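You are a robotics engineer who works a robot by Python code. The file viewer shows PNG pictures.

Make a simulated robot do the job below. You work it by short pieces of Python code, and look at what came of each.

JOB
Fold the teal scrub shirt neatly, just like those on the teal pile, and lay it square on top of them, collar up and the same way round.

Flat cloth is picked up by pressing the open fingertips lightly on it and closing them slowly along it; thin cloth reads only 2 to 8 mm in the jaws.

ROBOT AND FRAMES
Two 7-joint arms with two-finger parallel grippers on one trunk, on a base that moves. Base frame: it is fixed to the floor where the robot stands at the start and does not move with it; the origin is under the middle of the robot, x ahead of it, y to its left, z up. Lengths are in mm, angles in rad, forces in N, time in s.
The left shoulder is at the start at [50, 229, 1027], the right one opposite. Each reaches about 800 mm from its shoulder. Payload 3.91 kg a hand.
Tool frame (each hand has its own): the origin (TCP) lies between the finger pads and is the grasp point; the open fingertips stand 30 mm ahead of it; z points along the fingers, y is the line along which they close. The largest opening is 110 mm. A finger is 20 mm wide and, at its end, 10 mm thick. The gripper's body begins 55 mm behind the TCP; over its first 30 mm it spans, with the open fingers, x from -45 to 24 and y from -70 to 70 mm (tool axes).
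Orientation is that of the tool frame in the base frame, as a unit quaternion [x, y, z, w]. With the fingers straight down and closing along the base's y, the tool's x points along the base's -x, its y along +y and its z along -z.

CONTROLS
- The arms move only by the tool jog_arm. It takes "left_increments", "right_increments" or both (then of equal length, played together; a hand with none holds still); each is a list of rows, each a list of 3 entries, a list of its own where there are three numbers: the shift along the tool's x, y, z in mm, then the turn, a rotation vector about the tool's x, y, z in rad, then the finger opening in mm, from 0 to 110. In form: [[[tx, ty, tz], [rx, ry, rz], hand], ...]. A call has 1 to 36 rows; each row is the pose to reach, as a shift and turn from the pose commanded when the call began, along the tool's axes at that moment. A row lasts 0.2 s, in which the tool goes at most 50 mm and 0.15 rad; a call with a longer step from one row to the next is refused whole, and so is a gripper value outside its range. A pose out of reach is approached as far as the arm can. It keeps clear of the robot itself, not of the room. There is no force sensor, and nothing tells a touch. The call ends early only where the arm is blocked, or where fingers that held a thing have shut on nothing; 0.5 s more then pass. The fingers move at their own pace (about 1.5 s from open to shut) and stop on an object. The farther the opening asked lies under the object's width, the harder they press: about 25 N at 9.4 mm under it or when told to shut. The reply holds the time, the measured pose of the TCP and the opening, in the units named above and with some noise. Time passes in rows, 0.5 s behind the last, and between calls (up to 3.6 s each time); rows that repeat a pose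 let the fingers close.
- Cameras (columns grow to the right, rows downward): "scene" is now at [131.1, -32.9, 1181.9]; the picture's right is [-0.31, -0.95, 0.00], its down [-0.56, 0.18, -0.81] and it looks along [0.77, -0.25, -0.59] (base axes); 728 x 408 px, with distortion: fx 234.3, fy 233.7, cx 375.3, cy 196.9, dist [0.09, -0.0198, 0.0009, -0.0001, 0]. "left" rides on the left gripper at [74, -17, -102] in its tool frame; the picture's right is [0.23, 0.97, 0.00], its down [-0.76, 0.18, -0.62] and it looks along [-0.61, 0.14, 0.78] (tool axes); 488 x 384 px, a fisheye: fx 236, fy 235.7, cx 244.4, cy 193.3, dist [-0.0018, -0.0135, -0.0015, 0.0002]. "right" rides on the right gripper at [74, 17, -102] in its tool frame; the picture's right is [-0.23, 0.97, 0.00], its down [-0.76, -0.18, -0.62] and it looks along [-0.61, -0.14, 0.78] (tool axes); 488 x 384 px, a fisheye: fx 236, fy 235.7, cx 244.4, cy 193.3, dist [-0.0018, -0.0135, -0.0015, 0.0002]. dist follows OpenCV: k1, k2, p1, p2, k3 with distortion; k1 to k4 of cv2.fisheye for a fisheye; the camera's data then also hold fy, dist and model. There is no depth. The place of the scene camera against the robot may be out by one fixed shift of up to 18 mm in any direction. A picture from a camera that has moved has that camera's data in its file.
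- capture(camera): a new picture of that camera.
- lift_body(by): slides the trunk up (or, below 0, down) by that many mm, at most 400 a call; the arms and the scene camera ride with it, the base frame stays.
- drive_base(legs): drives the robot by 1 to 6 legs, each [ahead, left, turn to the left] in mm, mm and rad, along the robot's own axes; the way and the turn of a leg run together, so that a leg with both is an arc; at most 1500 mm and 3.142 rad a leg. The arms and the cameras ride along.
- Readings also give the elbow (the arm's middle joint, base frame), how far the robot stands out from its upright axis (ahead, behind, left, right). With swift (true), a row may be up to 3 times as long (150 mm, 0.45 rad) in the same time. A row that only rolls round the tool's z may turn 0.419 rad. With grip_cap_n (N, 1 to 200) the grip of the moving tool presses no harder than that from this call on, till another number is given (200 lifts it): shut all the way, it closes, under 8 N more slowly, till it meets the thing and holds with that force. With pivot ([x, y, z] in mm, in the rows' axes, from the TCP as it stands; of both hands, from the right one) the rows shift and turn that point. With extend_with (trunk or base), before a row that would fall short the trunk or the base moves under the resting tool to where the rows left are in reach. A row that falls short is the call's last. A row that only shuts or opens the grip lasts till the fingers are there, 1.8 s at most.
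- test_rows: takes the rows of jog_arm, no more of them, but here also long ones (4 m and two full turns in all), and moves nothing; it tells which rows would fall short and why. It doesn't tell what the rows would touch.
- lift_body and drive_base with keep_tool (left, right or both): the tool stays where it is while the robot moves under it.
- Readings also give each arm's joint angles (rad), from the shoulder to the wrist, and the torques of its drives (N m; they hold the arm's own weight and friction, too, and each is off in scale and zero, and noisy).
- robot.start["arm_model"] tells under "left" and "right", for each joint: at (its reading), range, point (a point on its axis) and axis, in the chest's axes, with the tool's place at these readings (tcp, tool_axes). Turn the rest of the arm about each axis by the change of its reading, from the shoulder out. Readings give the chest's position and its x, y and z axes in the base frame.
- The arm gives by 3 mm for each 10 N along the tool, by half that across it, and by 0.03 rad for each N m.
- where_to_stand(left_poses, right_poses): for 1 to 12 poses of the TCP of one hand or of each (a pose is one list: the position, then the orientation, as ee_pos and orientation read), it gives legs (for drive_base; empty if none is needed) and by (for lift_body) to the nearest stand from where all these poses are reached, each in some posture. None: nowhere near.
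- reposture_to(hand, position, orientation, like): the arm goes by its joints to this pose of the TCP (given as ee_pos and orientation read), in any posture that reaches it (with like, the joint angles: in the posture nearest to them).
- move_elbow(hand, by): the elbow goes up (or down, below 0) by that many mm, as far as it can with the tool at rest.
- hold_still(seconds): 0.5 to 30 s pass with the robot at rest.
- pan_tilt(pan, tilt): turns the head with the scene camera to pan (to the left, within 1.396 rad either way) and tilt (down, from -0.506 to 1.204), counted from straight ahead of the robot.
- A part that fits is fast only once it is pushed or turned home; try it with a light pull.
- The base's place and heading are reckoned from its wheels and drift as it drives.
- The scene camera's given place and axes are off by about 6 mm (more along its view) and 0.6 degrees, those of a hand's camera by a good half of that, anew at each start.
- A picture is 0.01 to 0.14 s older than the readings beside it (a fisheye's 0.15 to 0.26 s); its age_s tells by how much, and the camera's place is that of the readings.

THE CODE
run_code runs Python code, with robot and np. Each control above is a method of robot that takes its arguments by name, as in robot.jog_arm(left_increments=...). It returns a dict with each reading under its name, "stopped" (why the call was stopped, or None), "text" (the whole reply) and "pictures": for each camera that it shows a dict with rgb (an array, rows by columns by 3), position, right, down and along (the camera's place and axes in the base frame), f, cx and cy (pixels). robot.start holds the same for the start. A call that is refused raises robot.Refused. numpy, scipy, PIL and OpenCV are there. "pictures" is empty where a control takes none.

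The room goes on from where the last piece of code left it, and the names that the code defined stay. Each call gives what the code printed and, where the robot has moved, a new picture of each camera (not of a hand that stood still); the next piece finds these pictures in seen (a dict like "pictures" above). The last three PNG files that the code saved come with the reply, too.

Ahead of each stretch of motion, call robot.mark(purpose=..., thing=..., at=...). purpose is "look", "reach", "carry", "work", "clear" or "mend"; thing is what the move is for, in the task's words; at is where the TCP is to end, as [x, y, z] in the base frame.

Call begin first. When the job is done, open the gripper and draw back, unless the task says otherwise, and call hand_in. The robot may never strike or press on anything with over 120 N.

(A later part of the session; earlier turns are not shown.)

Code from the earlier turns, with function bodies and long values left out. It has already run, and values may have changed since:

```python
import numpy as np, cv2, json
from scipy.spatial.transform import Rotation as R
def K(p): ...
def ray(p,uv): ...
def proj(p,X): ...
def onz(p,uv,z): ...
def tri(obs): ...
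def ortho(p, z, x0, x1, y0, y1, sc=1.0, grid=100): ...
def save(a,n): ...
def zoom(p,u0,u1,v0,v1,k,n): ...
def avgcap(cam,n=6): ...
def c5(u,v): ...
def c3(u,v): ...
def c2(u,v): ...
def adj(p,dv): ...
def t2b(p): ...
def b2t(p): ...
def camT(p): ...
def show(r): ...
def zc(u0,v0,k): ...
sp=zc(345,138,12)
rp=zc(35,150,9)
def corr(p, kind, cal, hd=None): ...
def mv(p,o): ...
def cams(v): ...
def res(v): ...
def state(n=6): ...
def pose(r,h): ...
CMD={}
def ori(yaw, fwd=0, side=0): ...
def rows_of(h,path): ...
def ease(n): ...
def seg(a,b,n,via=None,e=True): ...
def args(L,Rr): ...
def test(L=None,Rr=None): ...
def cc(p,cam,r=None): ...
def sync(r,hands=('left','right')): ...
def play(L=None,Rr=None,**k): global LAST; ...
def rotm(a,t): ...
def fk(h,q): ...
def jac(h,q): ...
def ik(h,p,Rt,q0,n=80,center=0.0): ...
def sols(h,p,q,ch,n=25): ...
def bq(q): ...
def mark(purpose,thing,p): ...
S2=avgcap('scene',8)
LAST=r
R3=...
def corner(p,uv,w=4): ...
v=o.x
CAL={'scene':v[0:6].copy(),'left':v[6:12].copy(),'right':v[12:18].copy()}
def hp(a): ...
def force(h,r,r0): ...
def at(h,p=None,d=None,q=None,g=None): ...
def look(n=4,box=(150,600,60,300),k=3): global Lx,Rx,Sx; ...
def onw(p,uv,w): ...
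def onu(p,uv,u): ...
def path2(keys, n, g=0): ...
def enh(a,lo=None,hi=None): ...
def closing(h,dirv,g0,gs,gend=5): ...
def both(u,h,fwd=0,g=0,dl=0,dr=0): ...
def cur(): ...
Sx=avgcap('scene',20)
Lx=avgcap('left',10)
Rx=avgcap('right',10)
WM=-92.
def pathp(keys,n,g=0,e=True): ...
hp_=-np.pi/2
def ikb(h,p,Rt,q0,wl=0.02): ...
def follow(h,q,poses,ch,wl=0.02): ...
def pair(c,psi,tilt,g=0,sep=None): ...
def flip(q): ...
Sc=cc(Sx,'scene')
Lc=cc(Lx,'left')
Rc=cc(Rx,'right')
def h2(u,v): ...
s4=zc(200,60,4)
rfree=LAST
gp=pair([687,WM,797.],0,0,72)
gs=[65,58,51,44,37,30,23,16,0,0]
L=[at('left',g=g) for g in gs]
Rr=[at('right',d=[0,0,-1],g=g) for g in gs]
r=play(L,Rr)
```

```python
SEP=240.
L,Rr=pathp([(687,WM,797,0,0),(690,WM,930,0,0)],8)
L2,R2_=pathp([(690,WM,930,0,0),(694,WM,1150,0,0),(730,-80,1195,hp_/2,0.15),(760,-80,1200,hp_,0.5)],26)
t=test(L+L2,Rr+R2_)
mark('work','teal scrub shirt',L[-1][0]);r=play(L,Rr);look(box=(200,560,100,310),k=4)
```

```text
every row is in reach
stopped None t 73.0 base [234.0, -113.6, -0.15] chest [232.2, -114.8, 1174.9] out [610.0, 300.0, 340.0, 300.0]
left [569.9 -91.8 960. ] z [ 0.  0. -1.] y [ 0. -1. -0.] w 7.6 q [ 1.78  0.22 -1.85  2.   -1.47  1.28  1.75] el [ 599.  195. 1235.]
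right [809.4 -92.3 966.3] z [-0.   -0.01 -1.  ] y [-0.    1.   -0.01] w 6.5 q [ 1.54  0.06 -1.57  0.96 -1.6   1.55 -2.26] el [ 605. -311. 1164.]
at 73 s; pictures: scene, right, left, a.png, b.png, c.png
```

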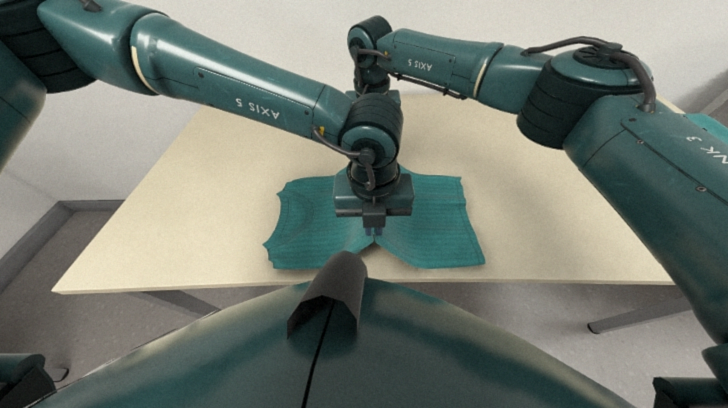

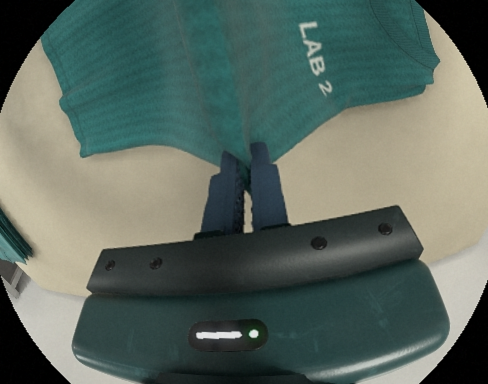

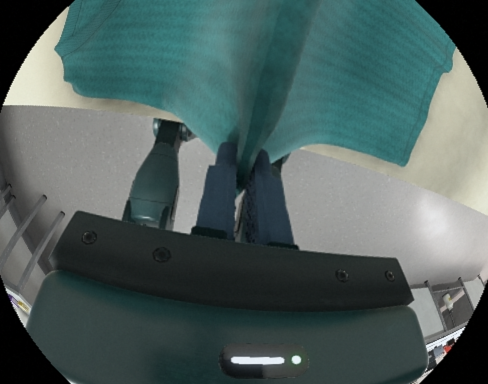

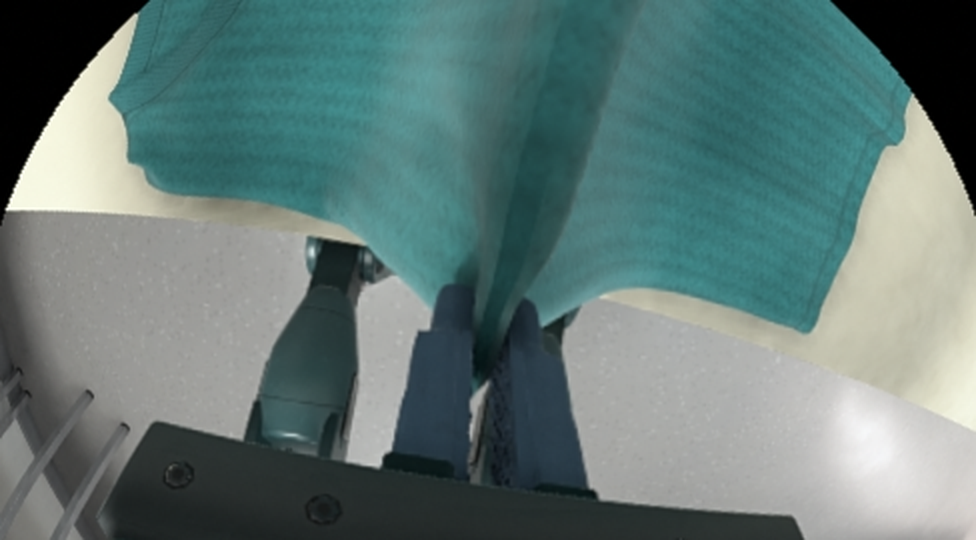

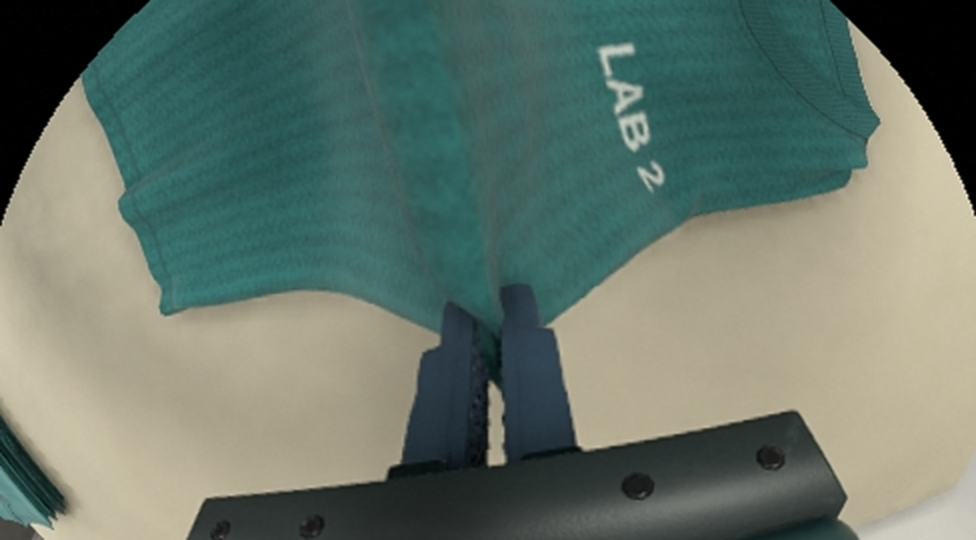

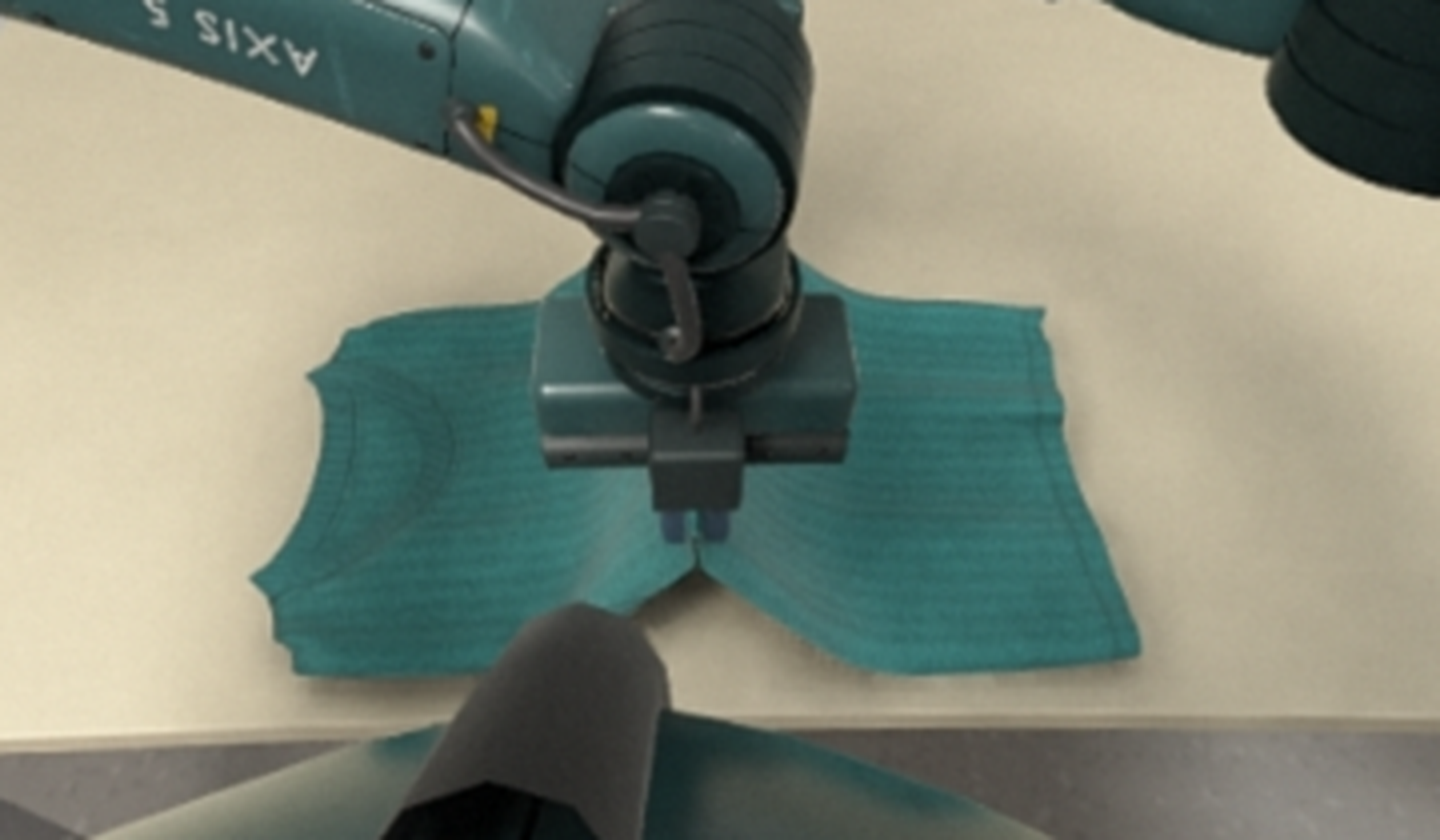

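```python
L,Rr=pathp([(690,WM,930,0,0),(694,WM,1140,0,0),(728,-82,1192,hp_/2,0.12),(770,-80,1200,hp_,0.5)],32)
t=test(L,Rr)
if 'every row' in t['text']:
    mark('carry','teal scrub shirt',L[-1][0]);r=play(L,Rr);look(box=(200,560,0,300),k=4)
```

```text
every row is in reach
stopped None t 80.1 base [234.1, -113.7, -0.15] chest [232.0, -114.7, 1176.7] out [540.0, 300.0, 440.0, 430.0]
left [ 756.1   39.9 1225.6] z [ 0.48 -0.   -0.88] y [-0.88  0.   -0.48] w 7.3 q [ 2.13  0.58 -1.61  1.67 -1.52  1.56 -0.47] el [ 528.  298. 1321.]
right [ 756.5 -199.4 1232.5] z [ 0.48 -0.   -0.88] y [0.88 0.   0.48] w 6.5 q [ 2.    0.54 -1.42  1.63 -1.62  1.69 -0.49] el [ 544. -453. 1294.]
at 81 s; pictures: scene, right, left, a.png, b.png, c.png
```

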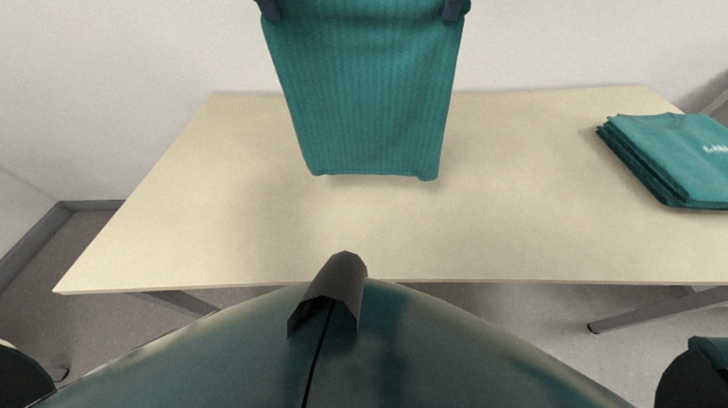

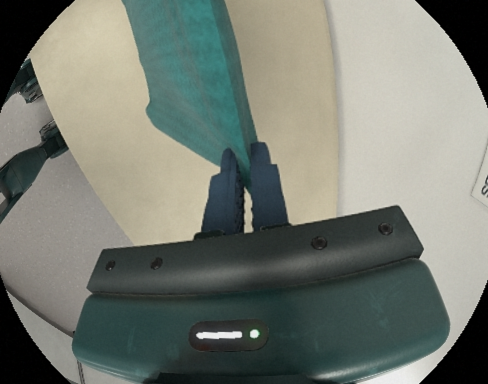

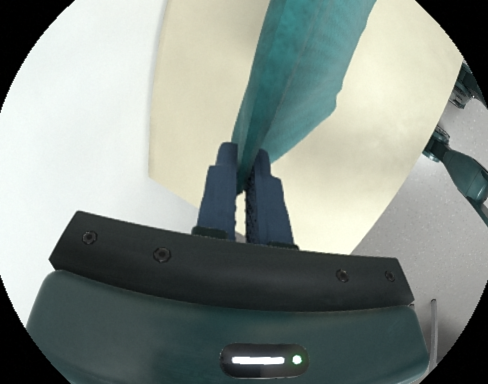

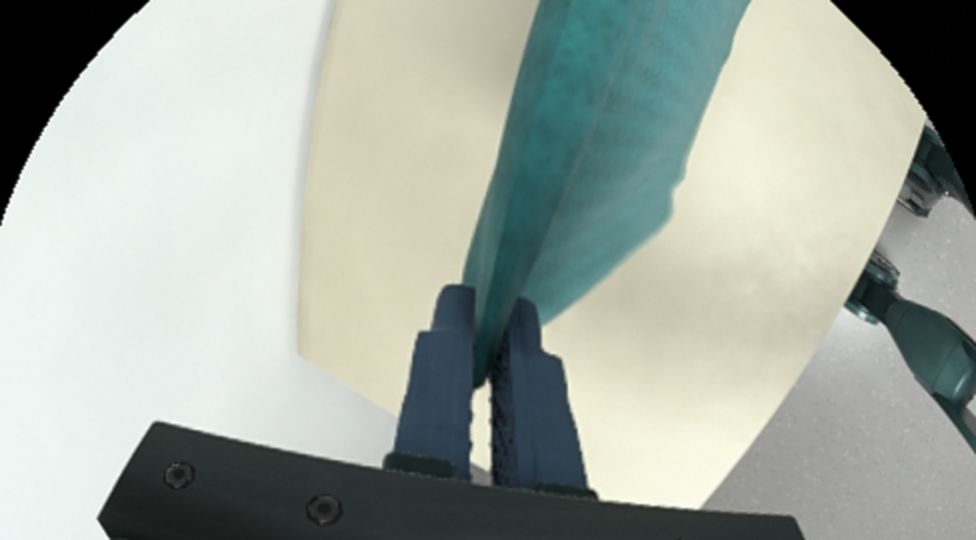

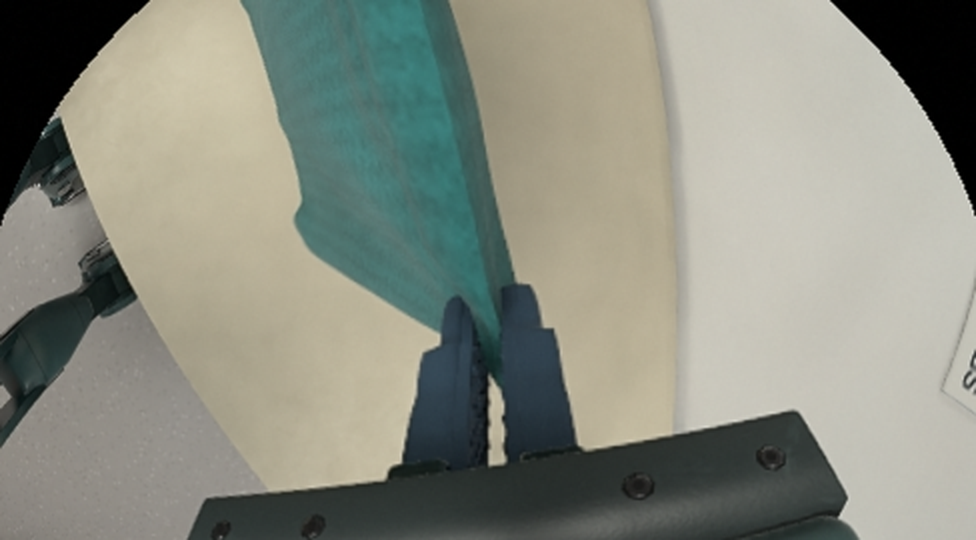

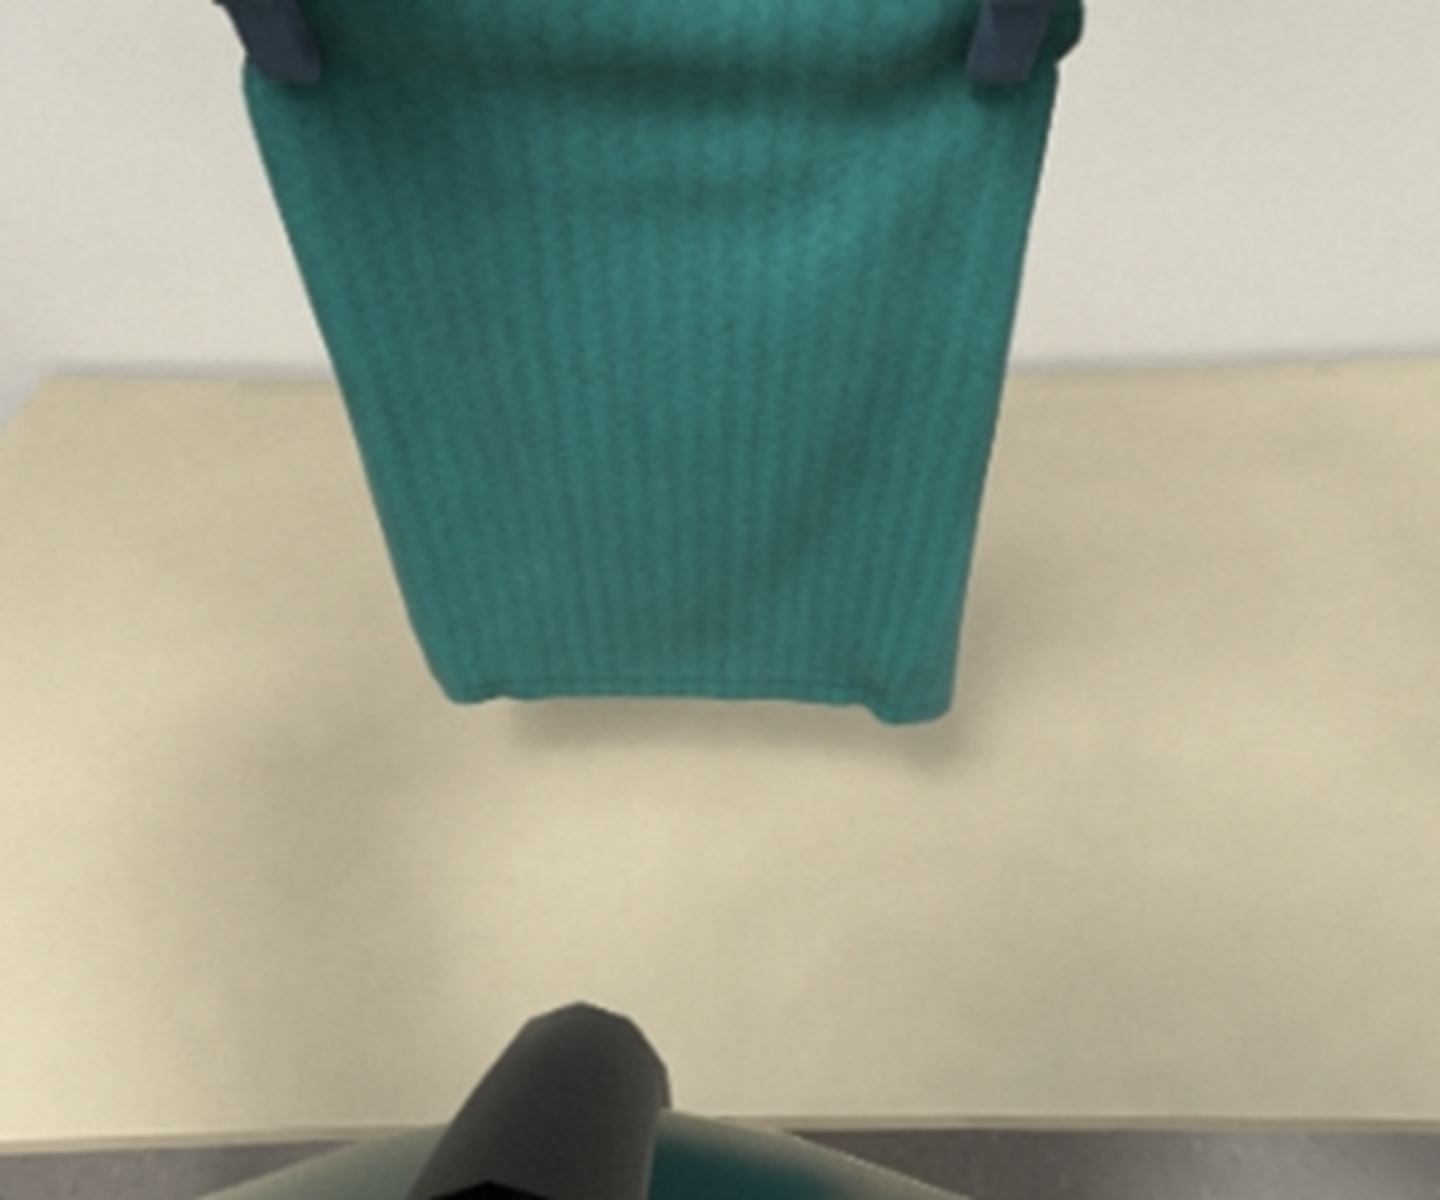

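```python
Sc=cc(Sx,'scene');Lc=cc(Lx,'left');Rc=cc(Rx,'right');s4=zc(200,0,4)
print(tri([(Lc,h2(670,220)),(Sc,s4(452,700))]),tri([(Rc,h2(298,225)),(Sc,s4(945,715))]))
print(onz(Sc,[s4(452,700),s4(700,697),s4(945,715)],900))
for T in(0.8,0.9,1.0):
    keys=[(770,-80,1200,hp_,0.5),(1020,-80,1192,hp_,0.9),(1035,-80,1135,hp_,0.9),(985,-80,1120,hp_,0.9),(725,-80,862,hp_,T)]
    L,Rr=pathp(keys,34,e=False);print(T);t=test(L,Rr)
```

```text
(array([742.628,  48.176, 903.264]), [array([-0.4,  1.9]), array([ 1.6, -0. ])]) (array([ 726.672, -220.026,  904.042]), [array([1.8, 8.5]), array([-7.1, -0. ])])
[[ 745.528   52.997  900.   ]
 [ 746.523  -94.391  900.   ]
 [ 729.933 -237.78   900.   ]]
0.8
every row is in reach
0.9
every row is in reach
1.0
left hand would fall short: row 34 (row 34: joint 3, 5 at its end (1 is at the shoulder); short by 10.0 mm and 0.017 rad; another posture of the arm reaches the last pose; with extend_with the robot looks for a place from which the rows are in reach)
right hand would fall short: row 34 (row 34: joint 3, 5 at its end (1 is at the shoulder); short by 6.0 mm and 0.017 rad; another posture of the arm reaches the last pose; with extend_with the robot looks for a place from which the rows are in reach)
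at 81 s; pictures: scene
```

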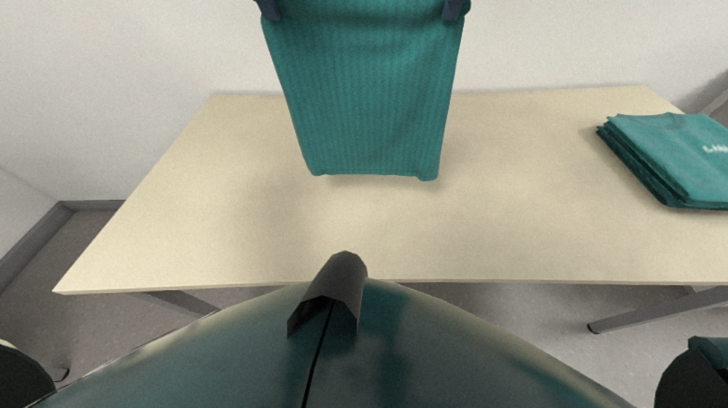

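```python
C=cams(v)
print(onz(C['R3'],c3(97,573),0),onz(C['R2'],[37,186],0))
a=np.hstack([ortho(C[c],0,-1200,800,-2200,0,0.38,200) for c in('R2','R3')]);save(a,'a.png')
zoom(R3,0,160,100,384,4,'b.png')
```

```text
[[-992.04  -723.226    0.   ]] [[-1000.234  -728.846     0.   ]]
at 81 s; pictures: a.png, b.png
```

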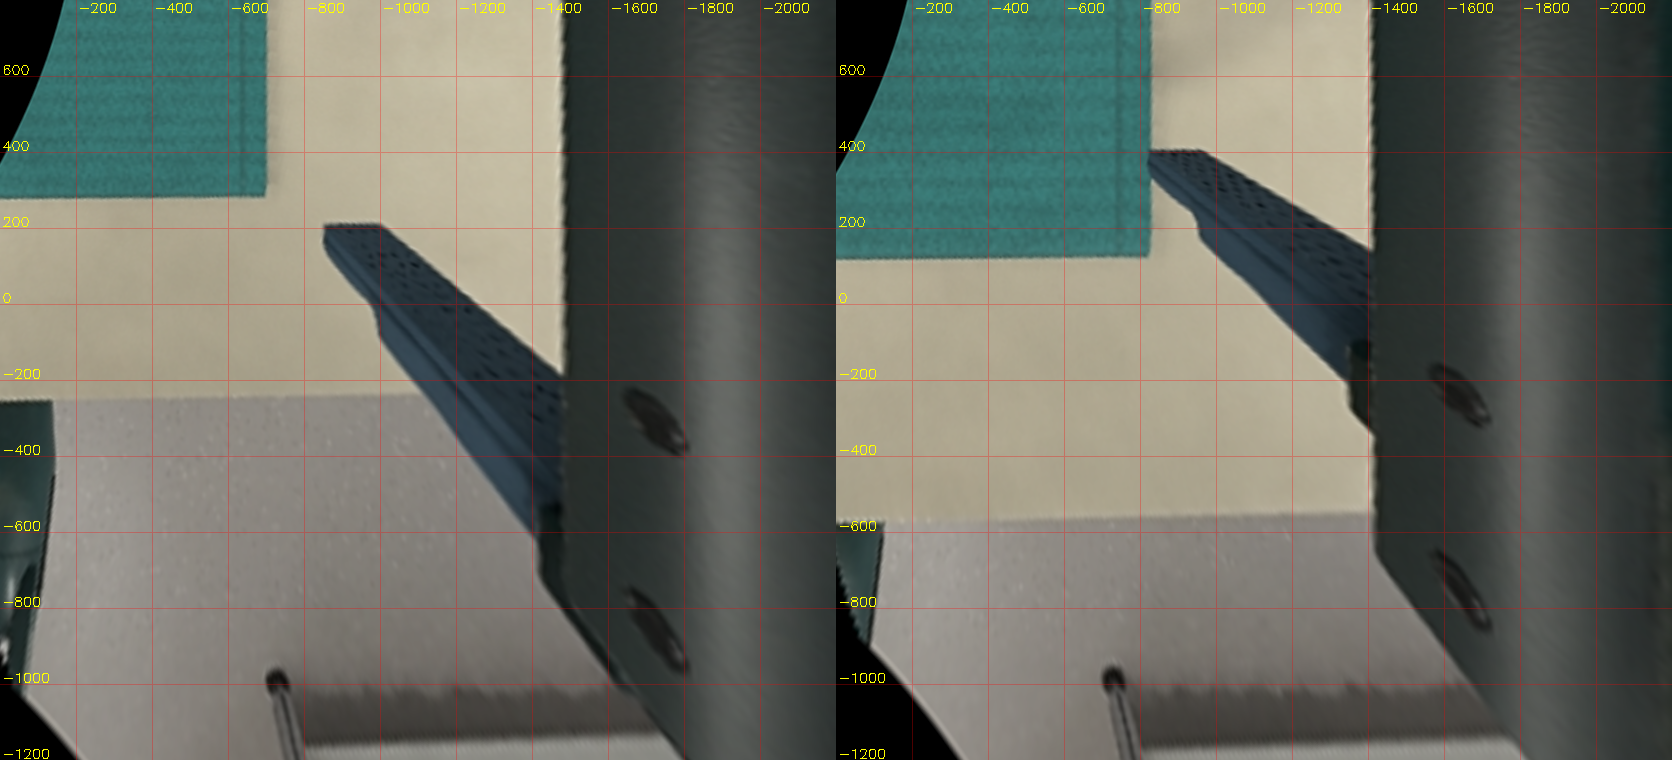

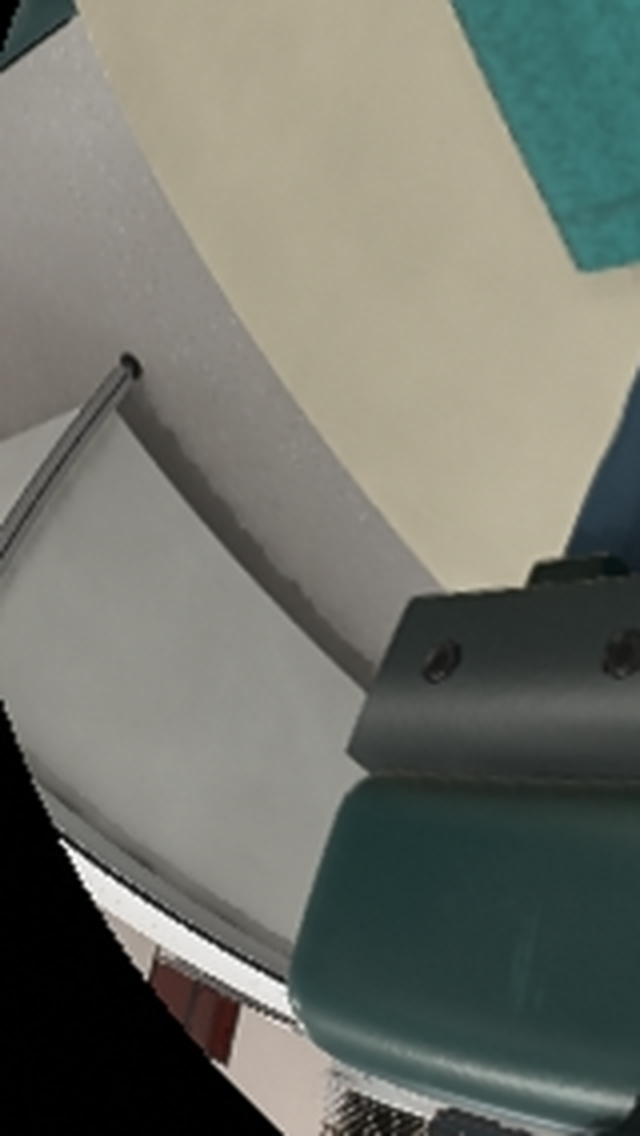

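```python
mark('carry','teal scrub shirt',[756,40-872,1226])
r=robot.drive_base(legs=[[2.5,-520,0]]);LAST=r;show(r);sync(r)
S4=avgcap('scene',16);R4=avgcap('right',10);L4=avgcap('left',4);r4=r
zoom(S4,400,660,80,240,6,'a.png');zoom(R4,60,400,0,260,4,'b.png')
save(ortho(cc(S4,'scene'),846,620,1100,-1180,-740,2,50),'c.png')
```

```text
stopped None t 85.8 base [152.9, -640.1, -0.161] chest [152.7, -638.7, 1176.5] out [540.0, 300.0, 440.0, 430.0]
left [ 753.5 -492.7 1225.9] z [ 0.48 -0.   -0.88] y [-0.88  0.   -0.48] w 7.3 q [ 2.13  0.57 -1.61  1.67 -1.52  1.56 -0.47] el [ 528. -233. 1321.]
right [ 752.7 -731.6 1232.3] z [ 0.48 -0.   -0.88] y [ 0.88 -0.    0.48] w 6.5 q [ 2.    0.53 -1.42  1.63 -1.62  1.69 -0.49] el [ 539. -983. 1294.]
at 86 s; pictures: scene, right, left, a.png, b.png, c.png
```

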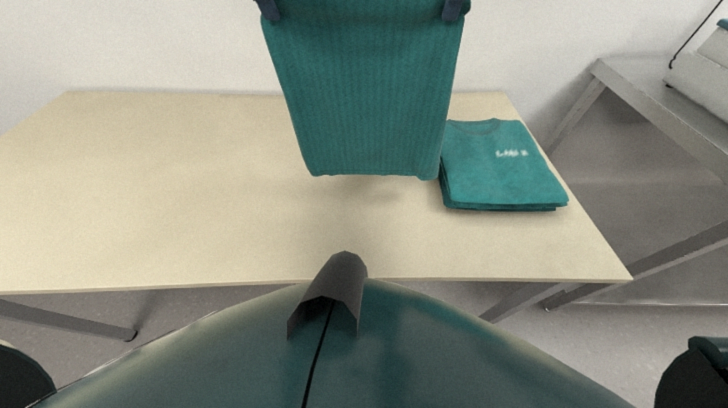

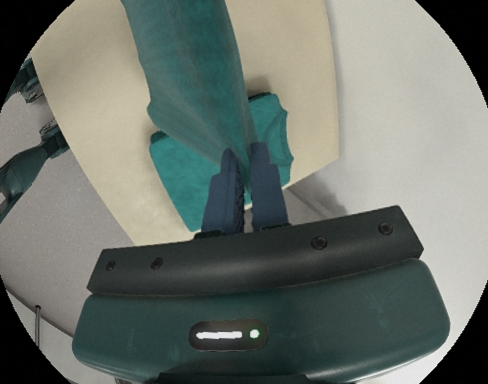

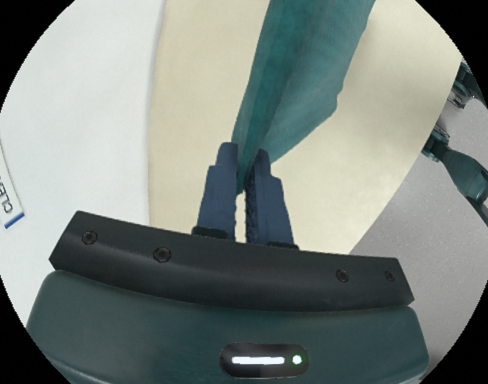

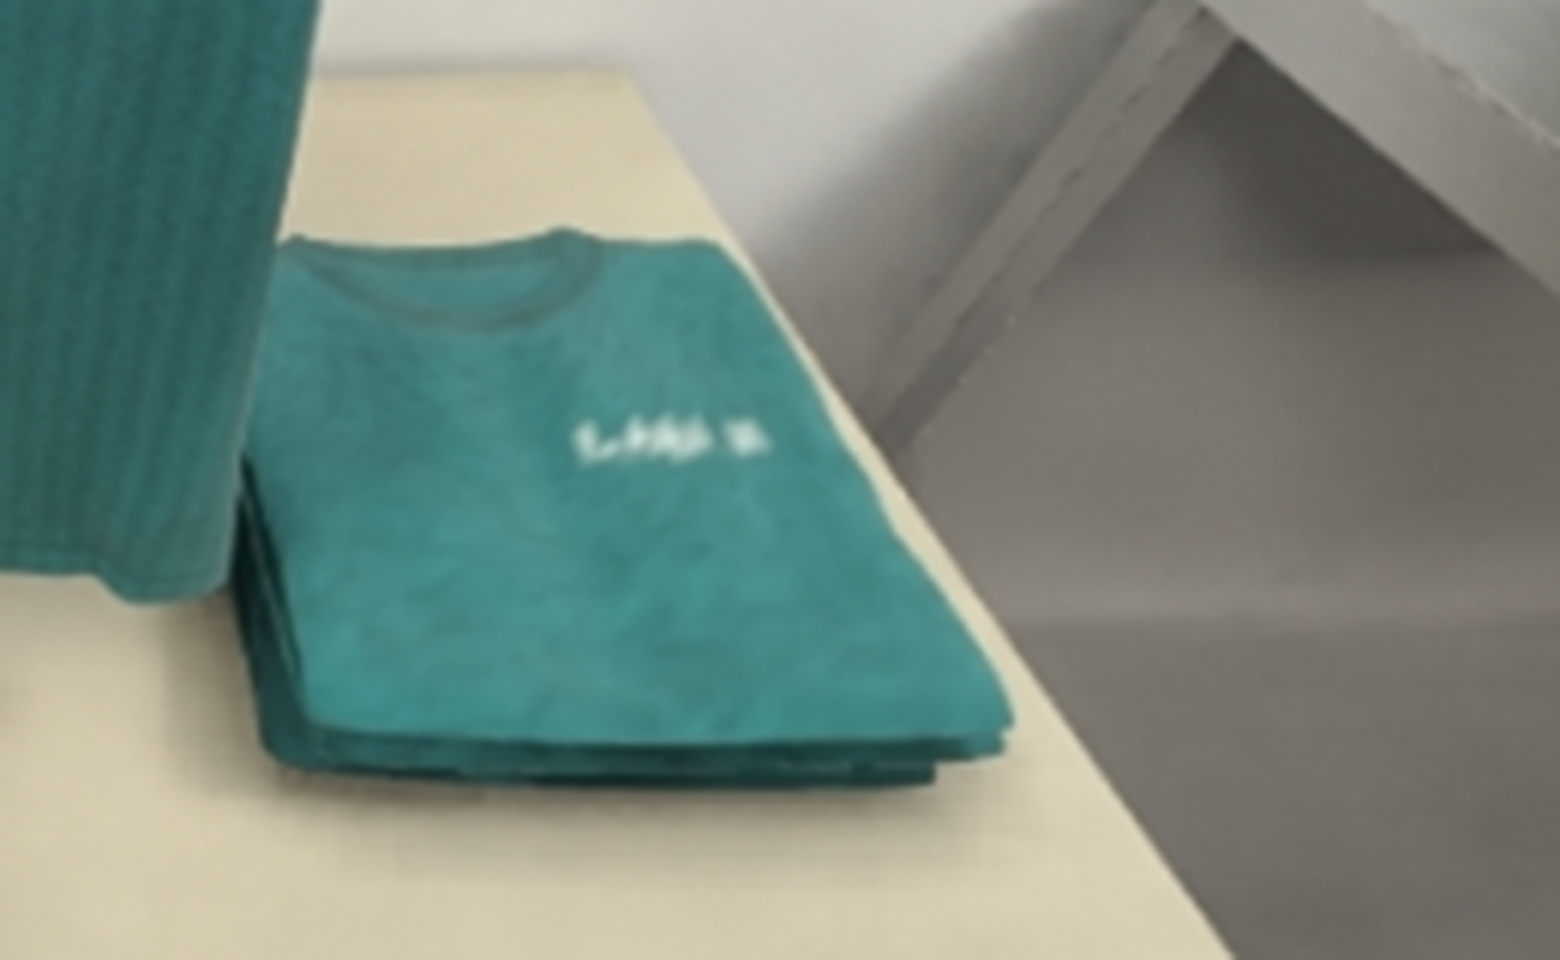

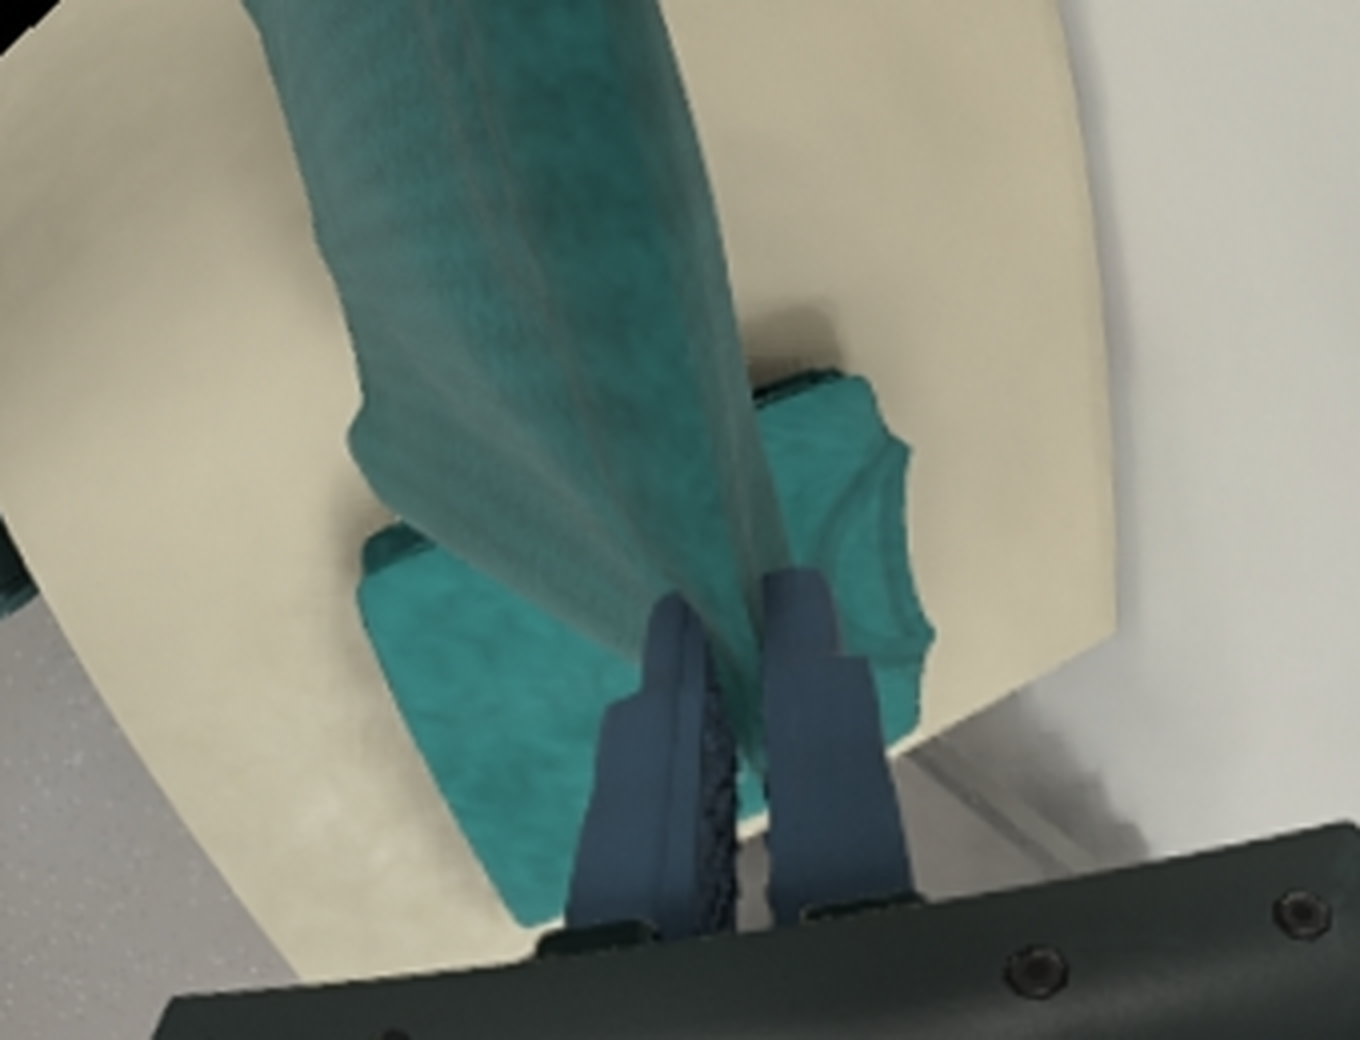

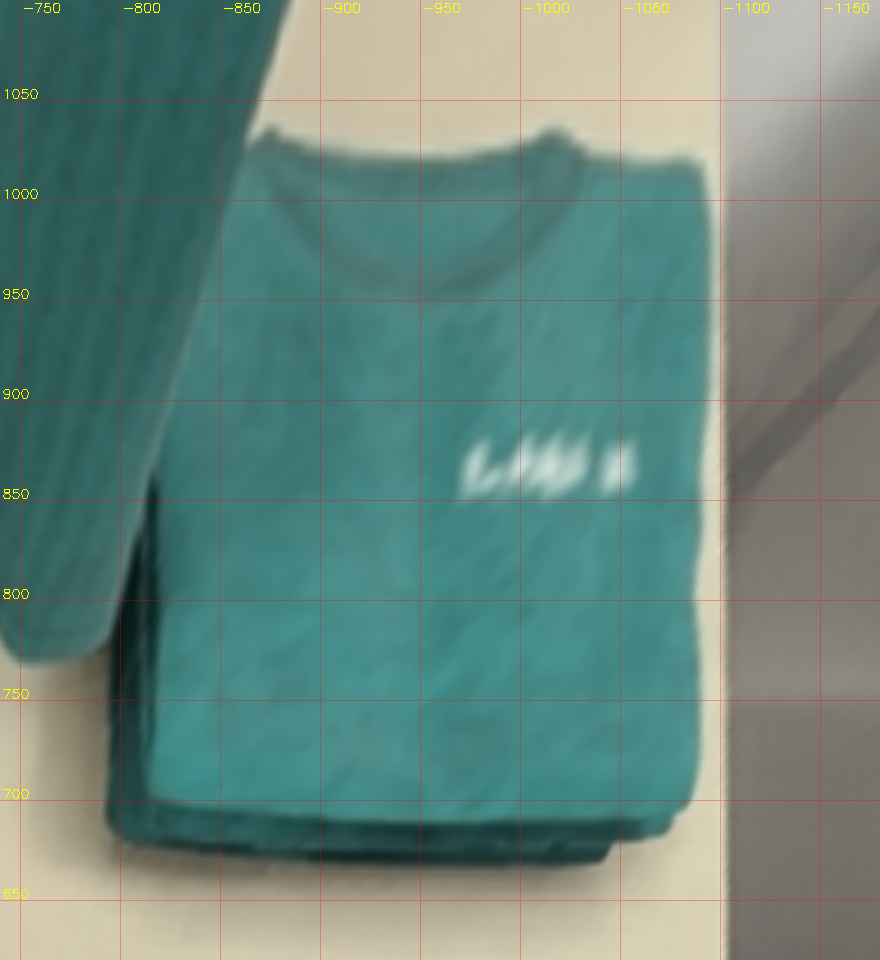

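```python
S4c=cc(S4,'scene');R4c=cc(R4,'right');a6=zc(400,80,6);b4=zc(60,0,4);z2=zc(585,100,10)
S2c=camT(corr(S2,'S',CAL['scene'],-0.15))
print('neckR',tri([(S4c,a6(567,227)),(R4c,b4(935,634)),(S2c,z2(828,122))]))
print('neckL',tri([(S4c,a6(295,234)),(R4c,b4(912,450)),(S2c,z2(328,135))]))
print('NR',tri([(S4c,a6(1012,722)),(R4c,b4(522,926)),(C['S1'],sp(1256,362)),(C['R1'],rp(100,335))]))
print('NL',tri([(S4c,a6(312,722)),(R4c,b4(360,590)),(S2c,z2(1035,975))]))
print('L',tri([(S4c,a6(585,458)),(S2c,z2(1222,522)),(C['S1'],sp(718,338))]))
bx=np.array(LAST['robot x, y, heading']);hd=bx[2]
goal=t2b([246,-952,0]);dth=-0.149-hd
d=R.from_euler('z',-(hd+dth/2)).apply(goal-np.array([bx[0],bx[1],0]));print(d,dth)
mark('carry','teal scrub shirt',[756,-833,1226])
r=robot.drive_base(legs=[[float(d[0]),float(d[1]),float(dth)]]);LAST=r;show(r);sync(r)
S5=avgcap('scene',12);R5=avgcap('right',6);L5=avgcap('left',6)
save(np.hstack([ortho(cc(p,n),846,620,1100,-1130,-780,1.5,50) for p,n in((L5,'left'),(S5,'scene'),(R5,'right'))]),'c.png')
```

```text
neckR (array([ 1052.569, -1024.228,   833.577]), [array([-1.7,  0.2]), array([1.4, 0.8]), array([1. , 1.1])])
neckL (array([1055.355, -878.28 ,  833.291]), [array([-0.9,  0. ]), array([1.2, 0.3]), array([0.7, 0.9])])
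NR (array([  696.558, -1073.962,   850.496]), [array([-2.7, -0.5]), array([1.5, 1.2]), array([ 0. , -0.5]), array([-0.3, -2. ])])
NL (array([ 703.944, -814.245,  846.504]), [array([-0.4, -0.6]), array([ 1.3, -1.7]), array([3.2, 1.9])])
L (array([ 861.955, -976.486,  841.528]), [array([-0. , -0.6]), array([-0.7,  0.5]), array([ 0.2, -0. ])])
[   5.622 -340.671    0.   ] 0.01200000000000001
stopped None t 90.0 base [103.6, -979.2, -0.149] chest [106.2, -979.3, 1176.6] out [540.0, 300.0, 440.0, 430.0]
left [ 755.8 -833.8 1225.5] z [ 0.48 -0.   -0.88] y [-0.88  0.   -0.48] w 7.3 q [ 2.13  0.57 -1.61  1.67 -1.52  1.56 -0.47] el [ 529. -576. 1321.]
right [  756.6 -1072.4  1232.2] z [ 0.48 -0.   -0.88] y [0.88 0.   0.48] w 6.5 q [ 2.    0.53 -1.42  1.63 -1.62  1.69 -0.49] el [  544. -1326.  1294.]
at 91 s; pictures: scene, right, left, c.png
```

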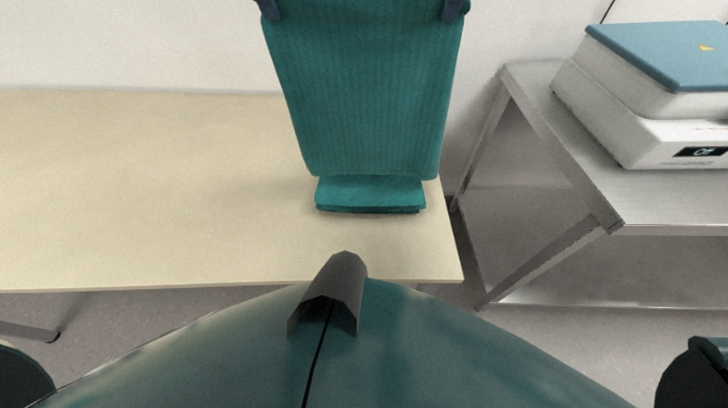

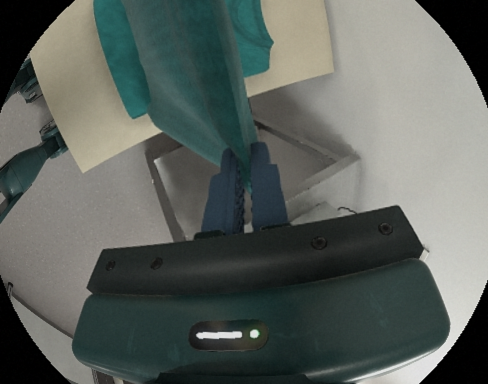

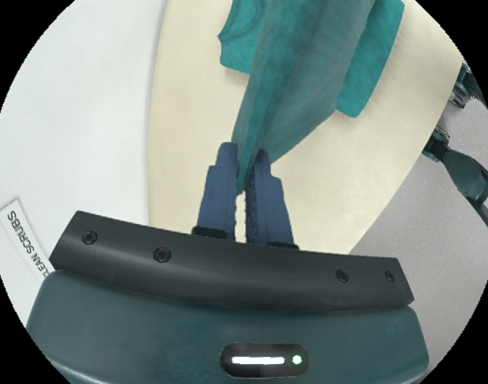

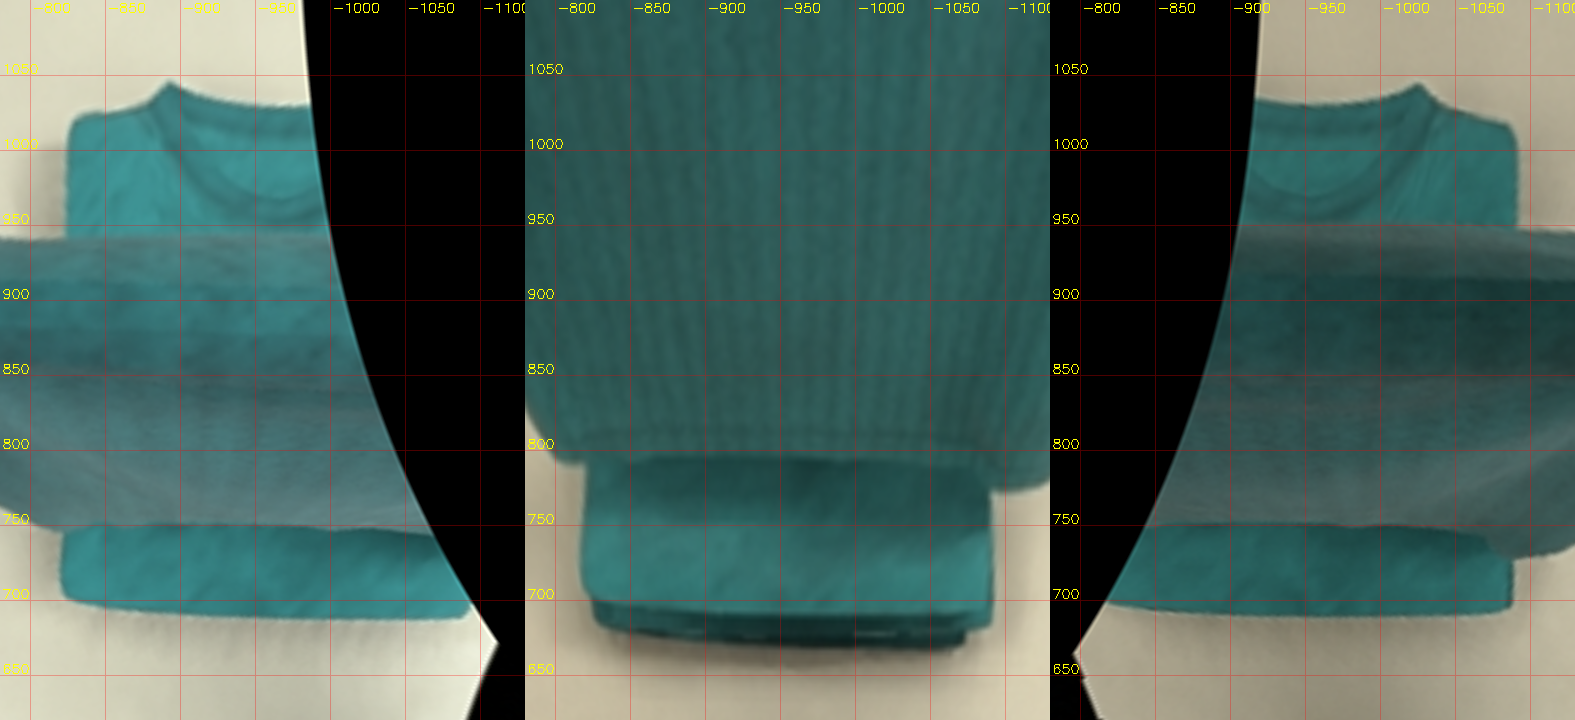

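```python
WP=-953.5
for uu,T in((1075,1.1),(1065,1.1),(1055,1.1),(1065,1.0)):
    keys=[(770,-953,1200,hp_,0.5),(940,WP,1203,hp_,0.9),(uu-8,WP,1180,hp_,T),(uu,WP,1128,hp_,T)]
    L,Rr=pathp(keys,14)
    L2,R2_=pathp([(uu,WP,1128,hp_,T),(975,WP,1120,hp_,T),(850,WP,1000,hp_,1.0),(755,WP,898,hp_,0.92),(722,WP,858,hp_,0.9)],22)
    print(uu,T);t=test(L+L2,Rr+R2_)
```

```text
1075 1.1
every row is in reach
1065 1.1
every row is in reach
1055 1.1
every row is in reach
1065 1.0
every row is in reach
at 91 s; pictures: scene
```

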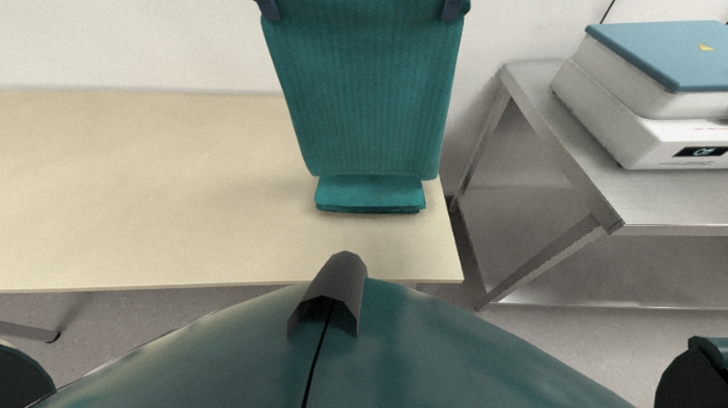

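```python
T=1.0;uu=1072
L,Rr=pathp([(770,-953,1200,hp_,0.5),(940,WP,1203,hp_,0.85),(uu-14,WP,1186,hp_,T),(uu,WP,1150,hp_,T)],17)
t=test(L,Rr)
if 'every row' in t['text']:
    mark('carry','teal scrub shirt',L[-1][0]);r=play(L,Rr);look(box=(270,470,0,230),k=5)
```

```text
every row is in reach
stopped None t 94.6 base [103.6, -979.5, -0.149] chest [106.2, -979.8, 1176.7] out [830.0, 300.0, 300.0, 300.0]
left [1047.  -833.8 1166.9] z [ 0.84  0.   -0.54] y [-0.54 -0.   -0.84] w 7.3 q [ 1.74  0.02 -1.65  0.4  -1.9   0.79 -1.02] el [ 604. -741. 1228.]
right [ 1046.8 -1073.5  1172.3] z [ 0.84 -0.   -0.54] y [0.54 0.   0.84] w 6.5 q [ 1.72 -0.08 -1.46  0.22 -1.98  0.8  -1.15] el [  598. -1141.  1226.]
at 96 s; pictures: scene, right, left, a.png, b.png, c.png
```

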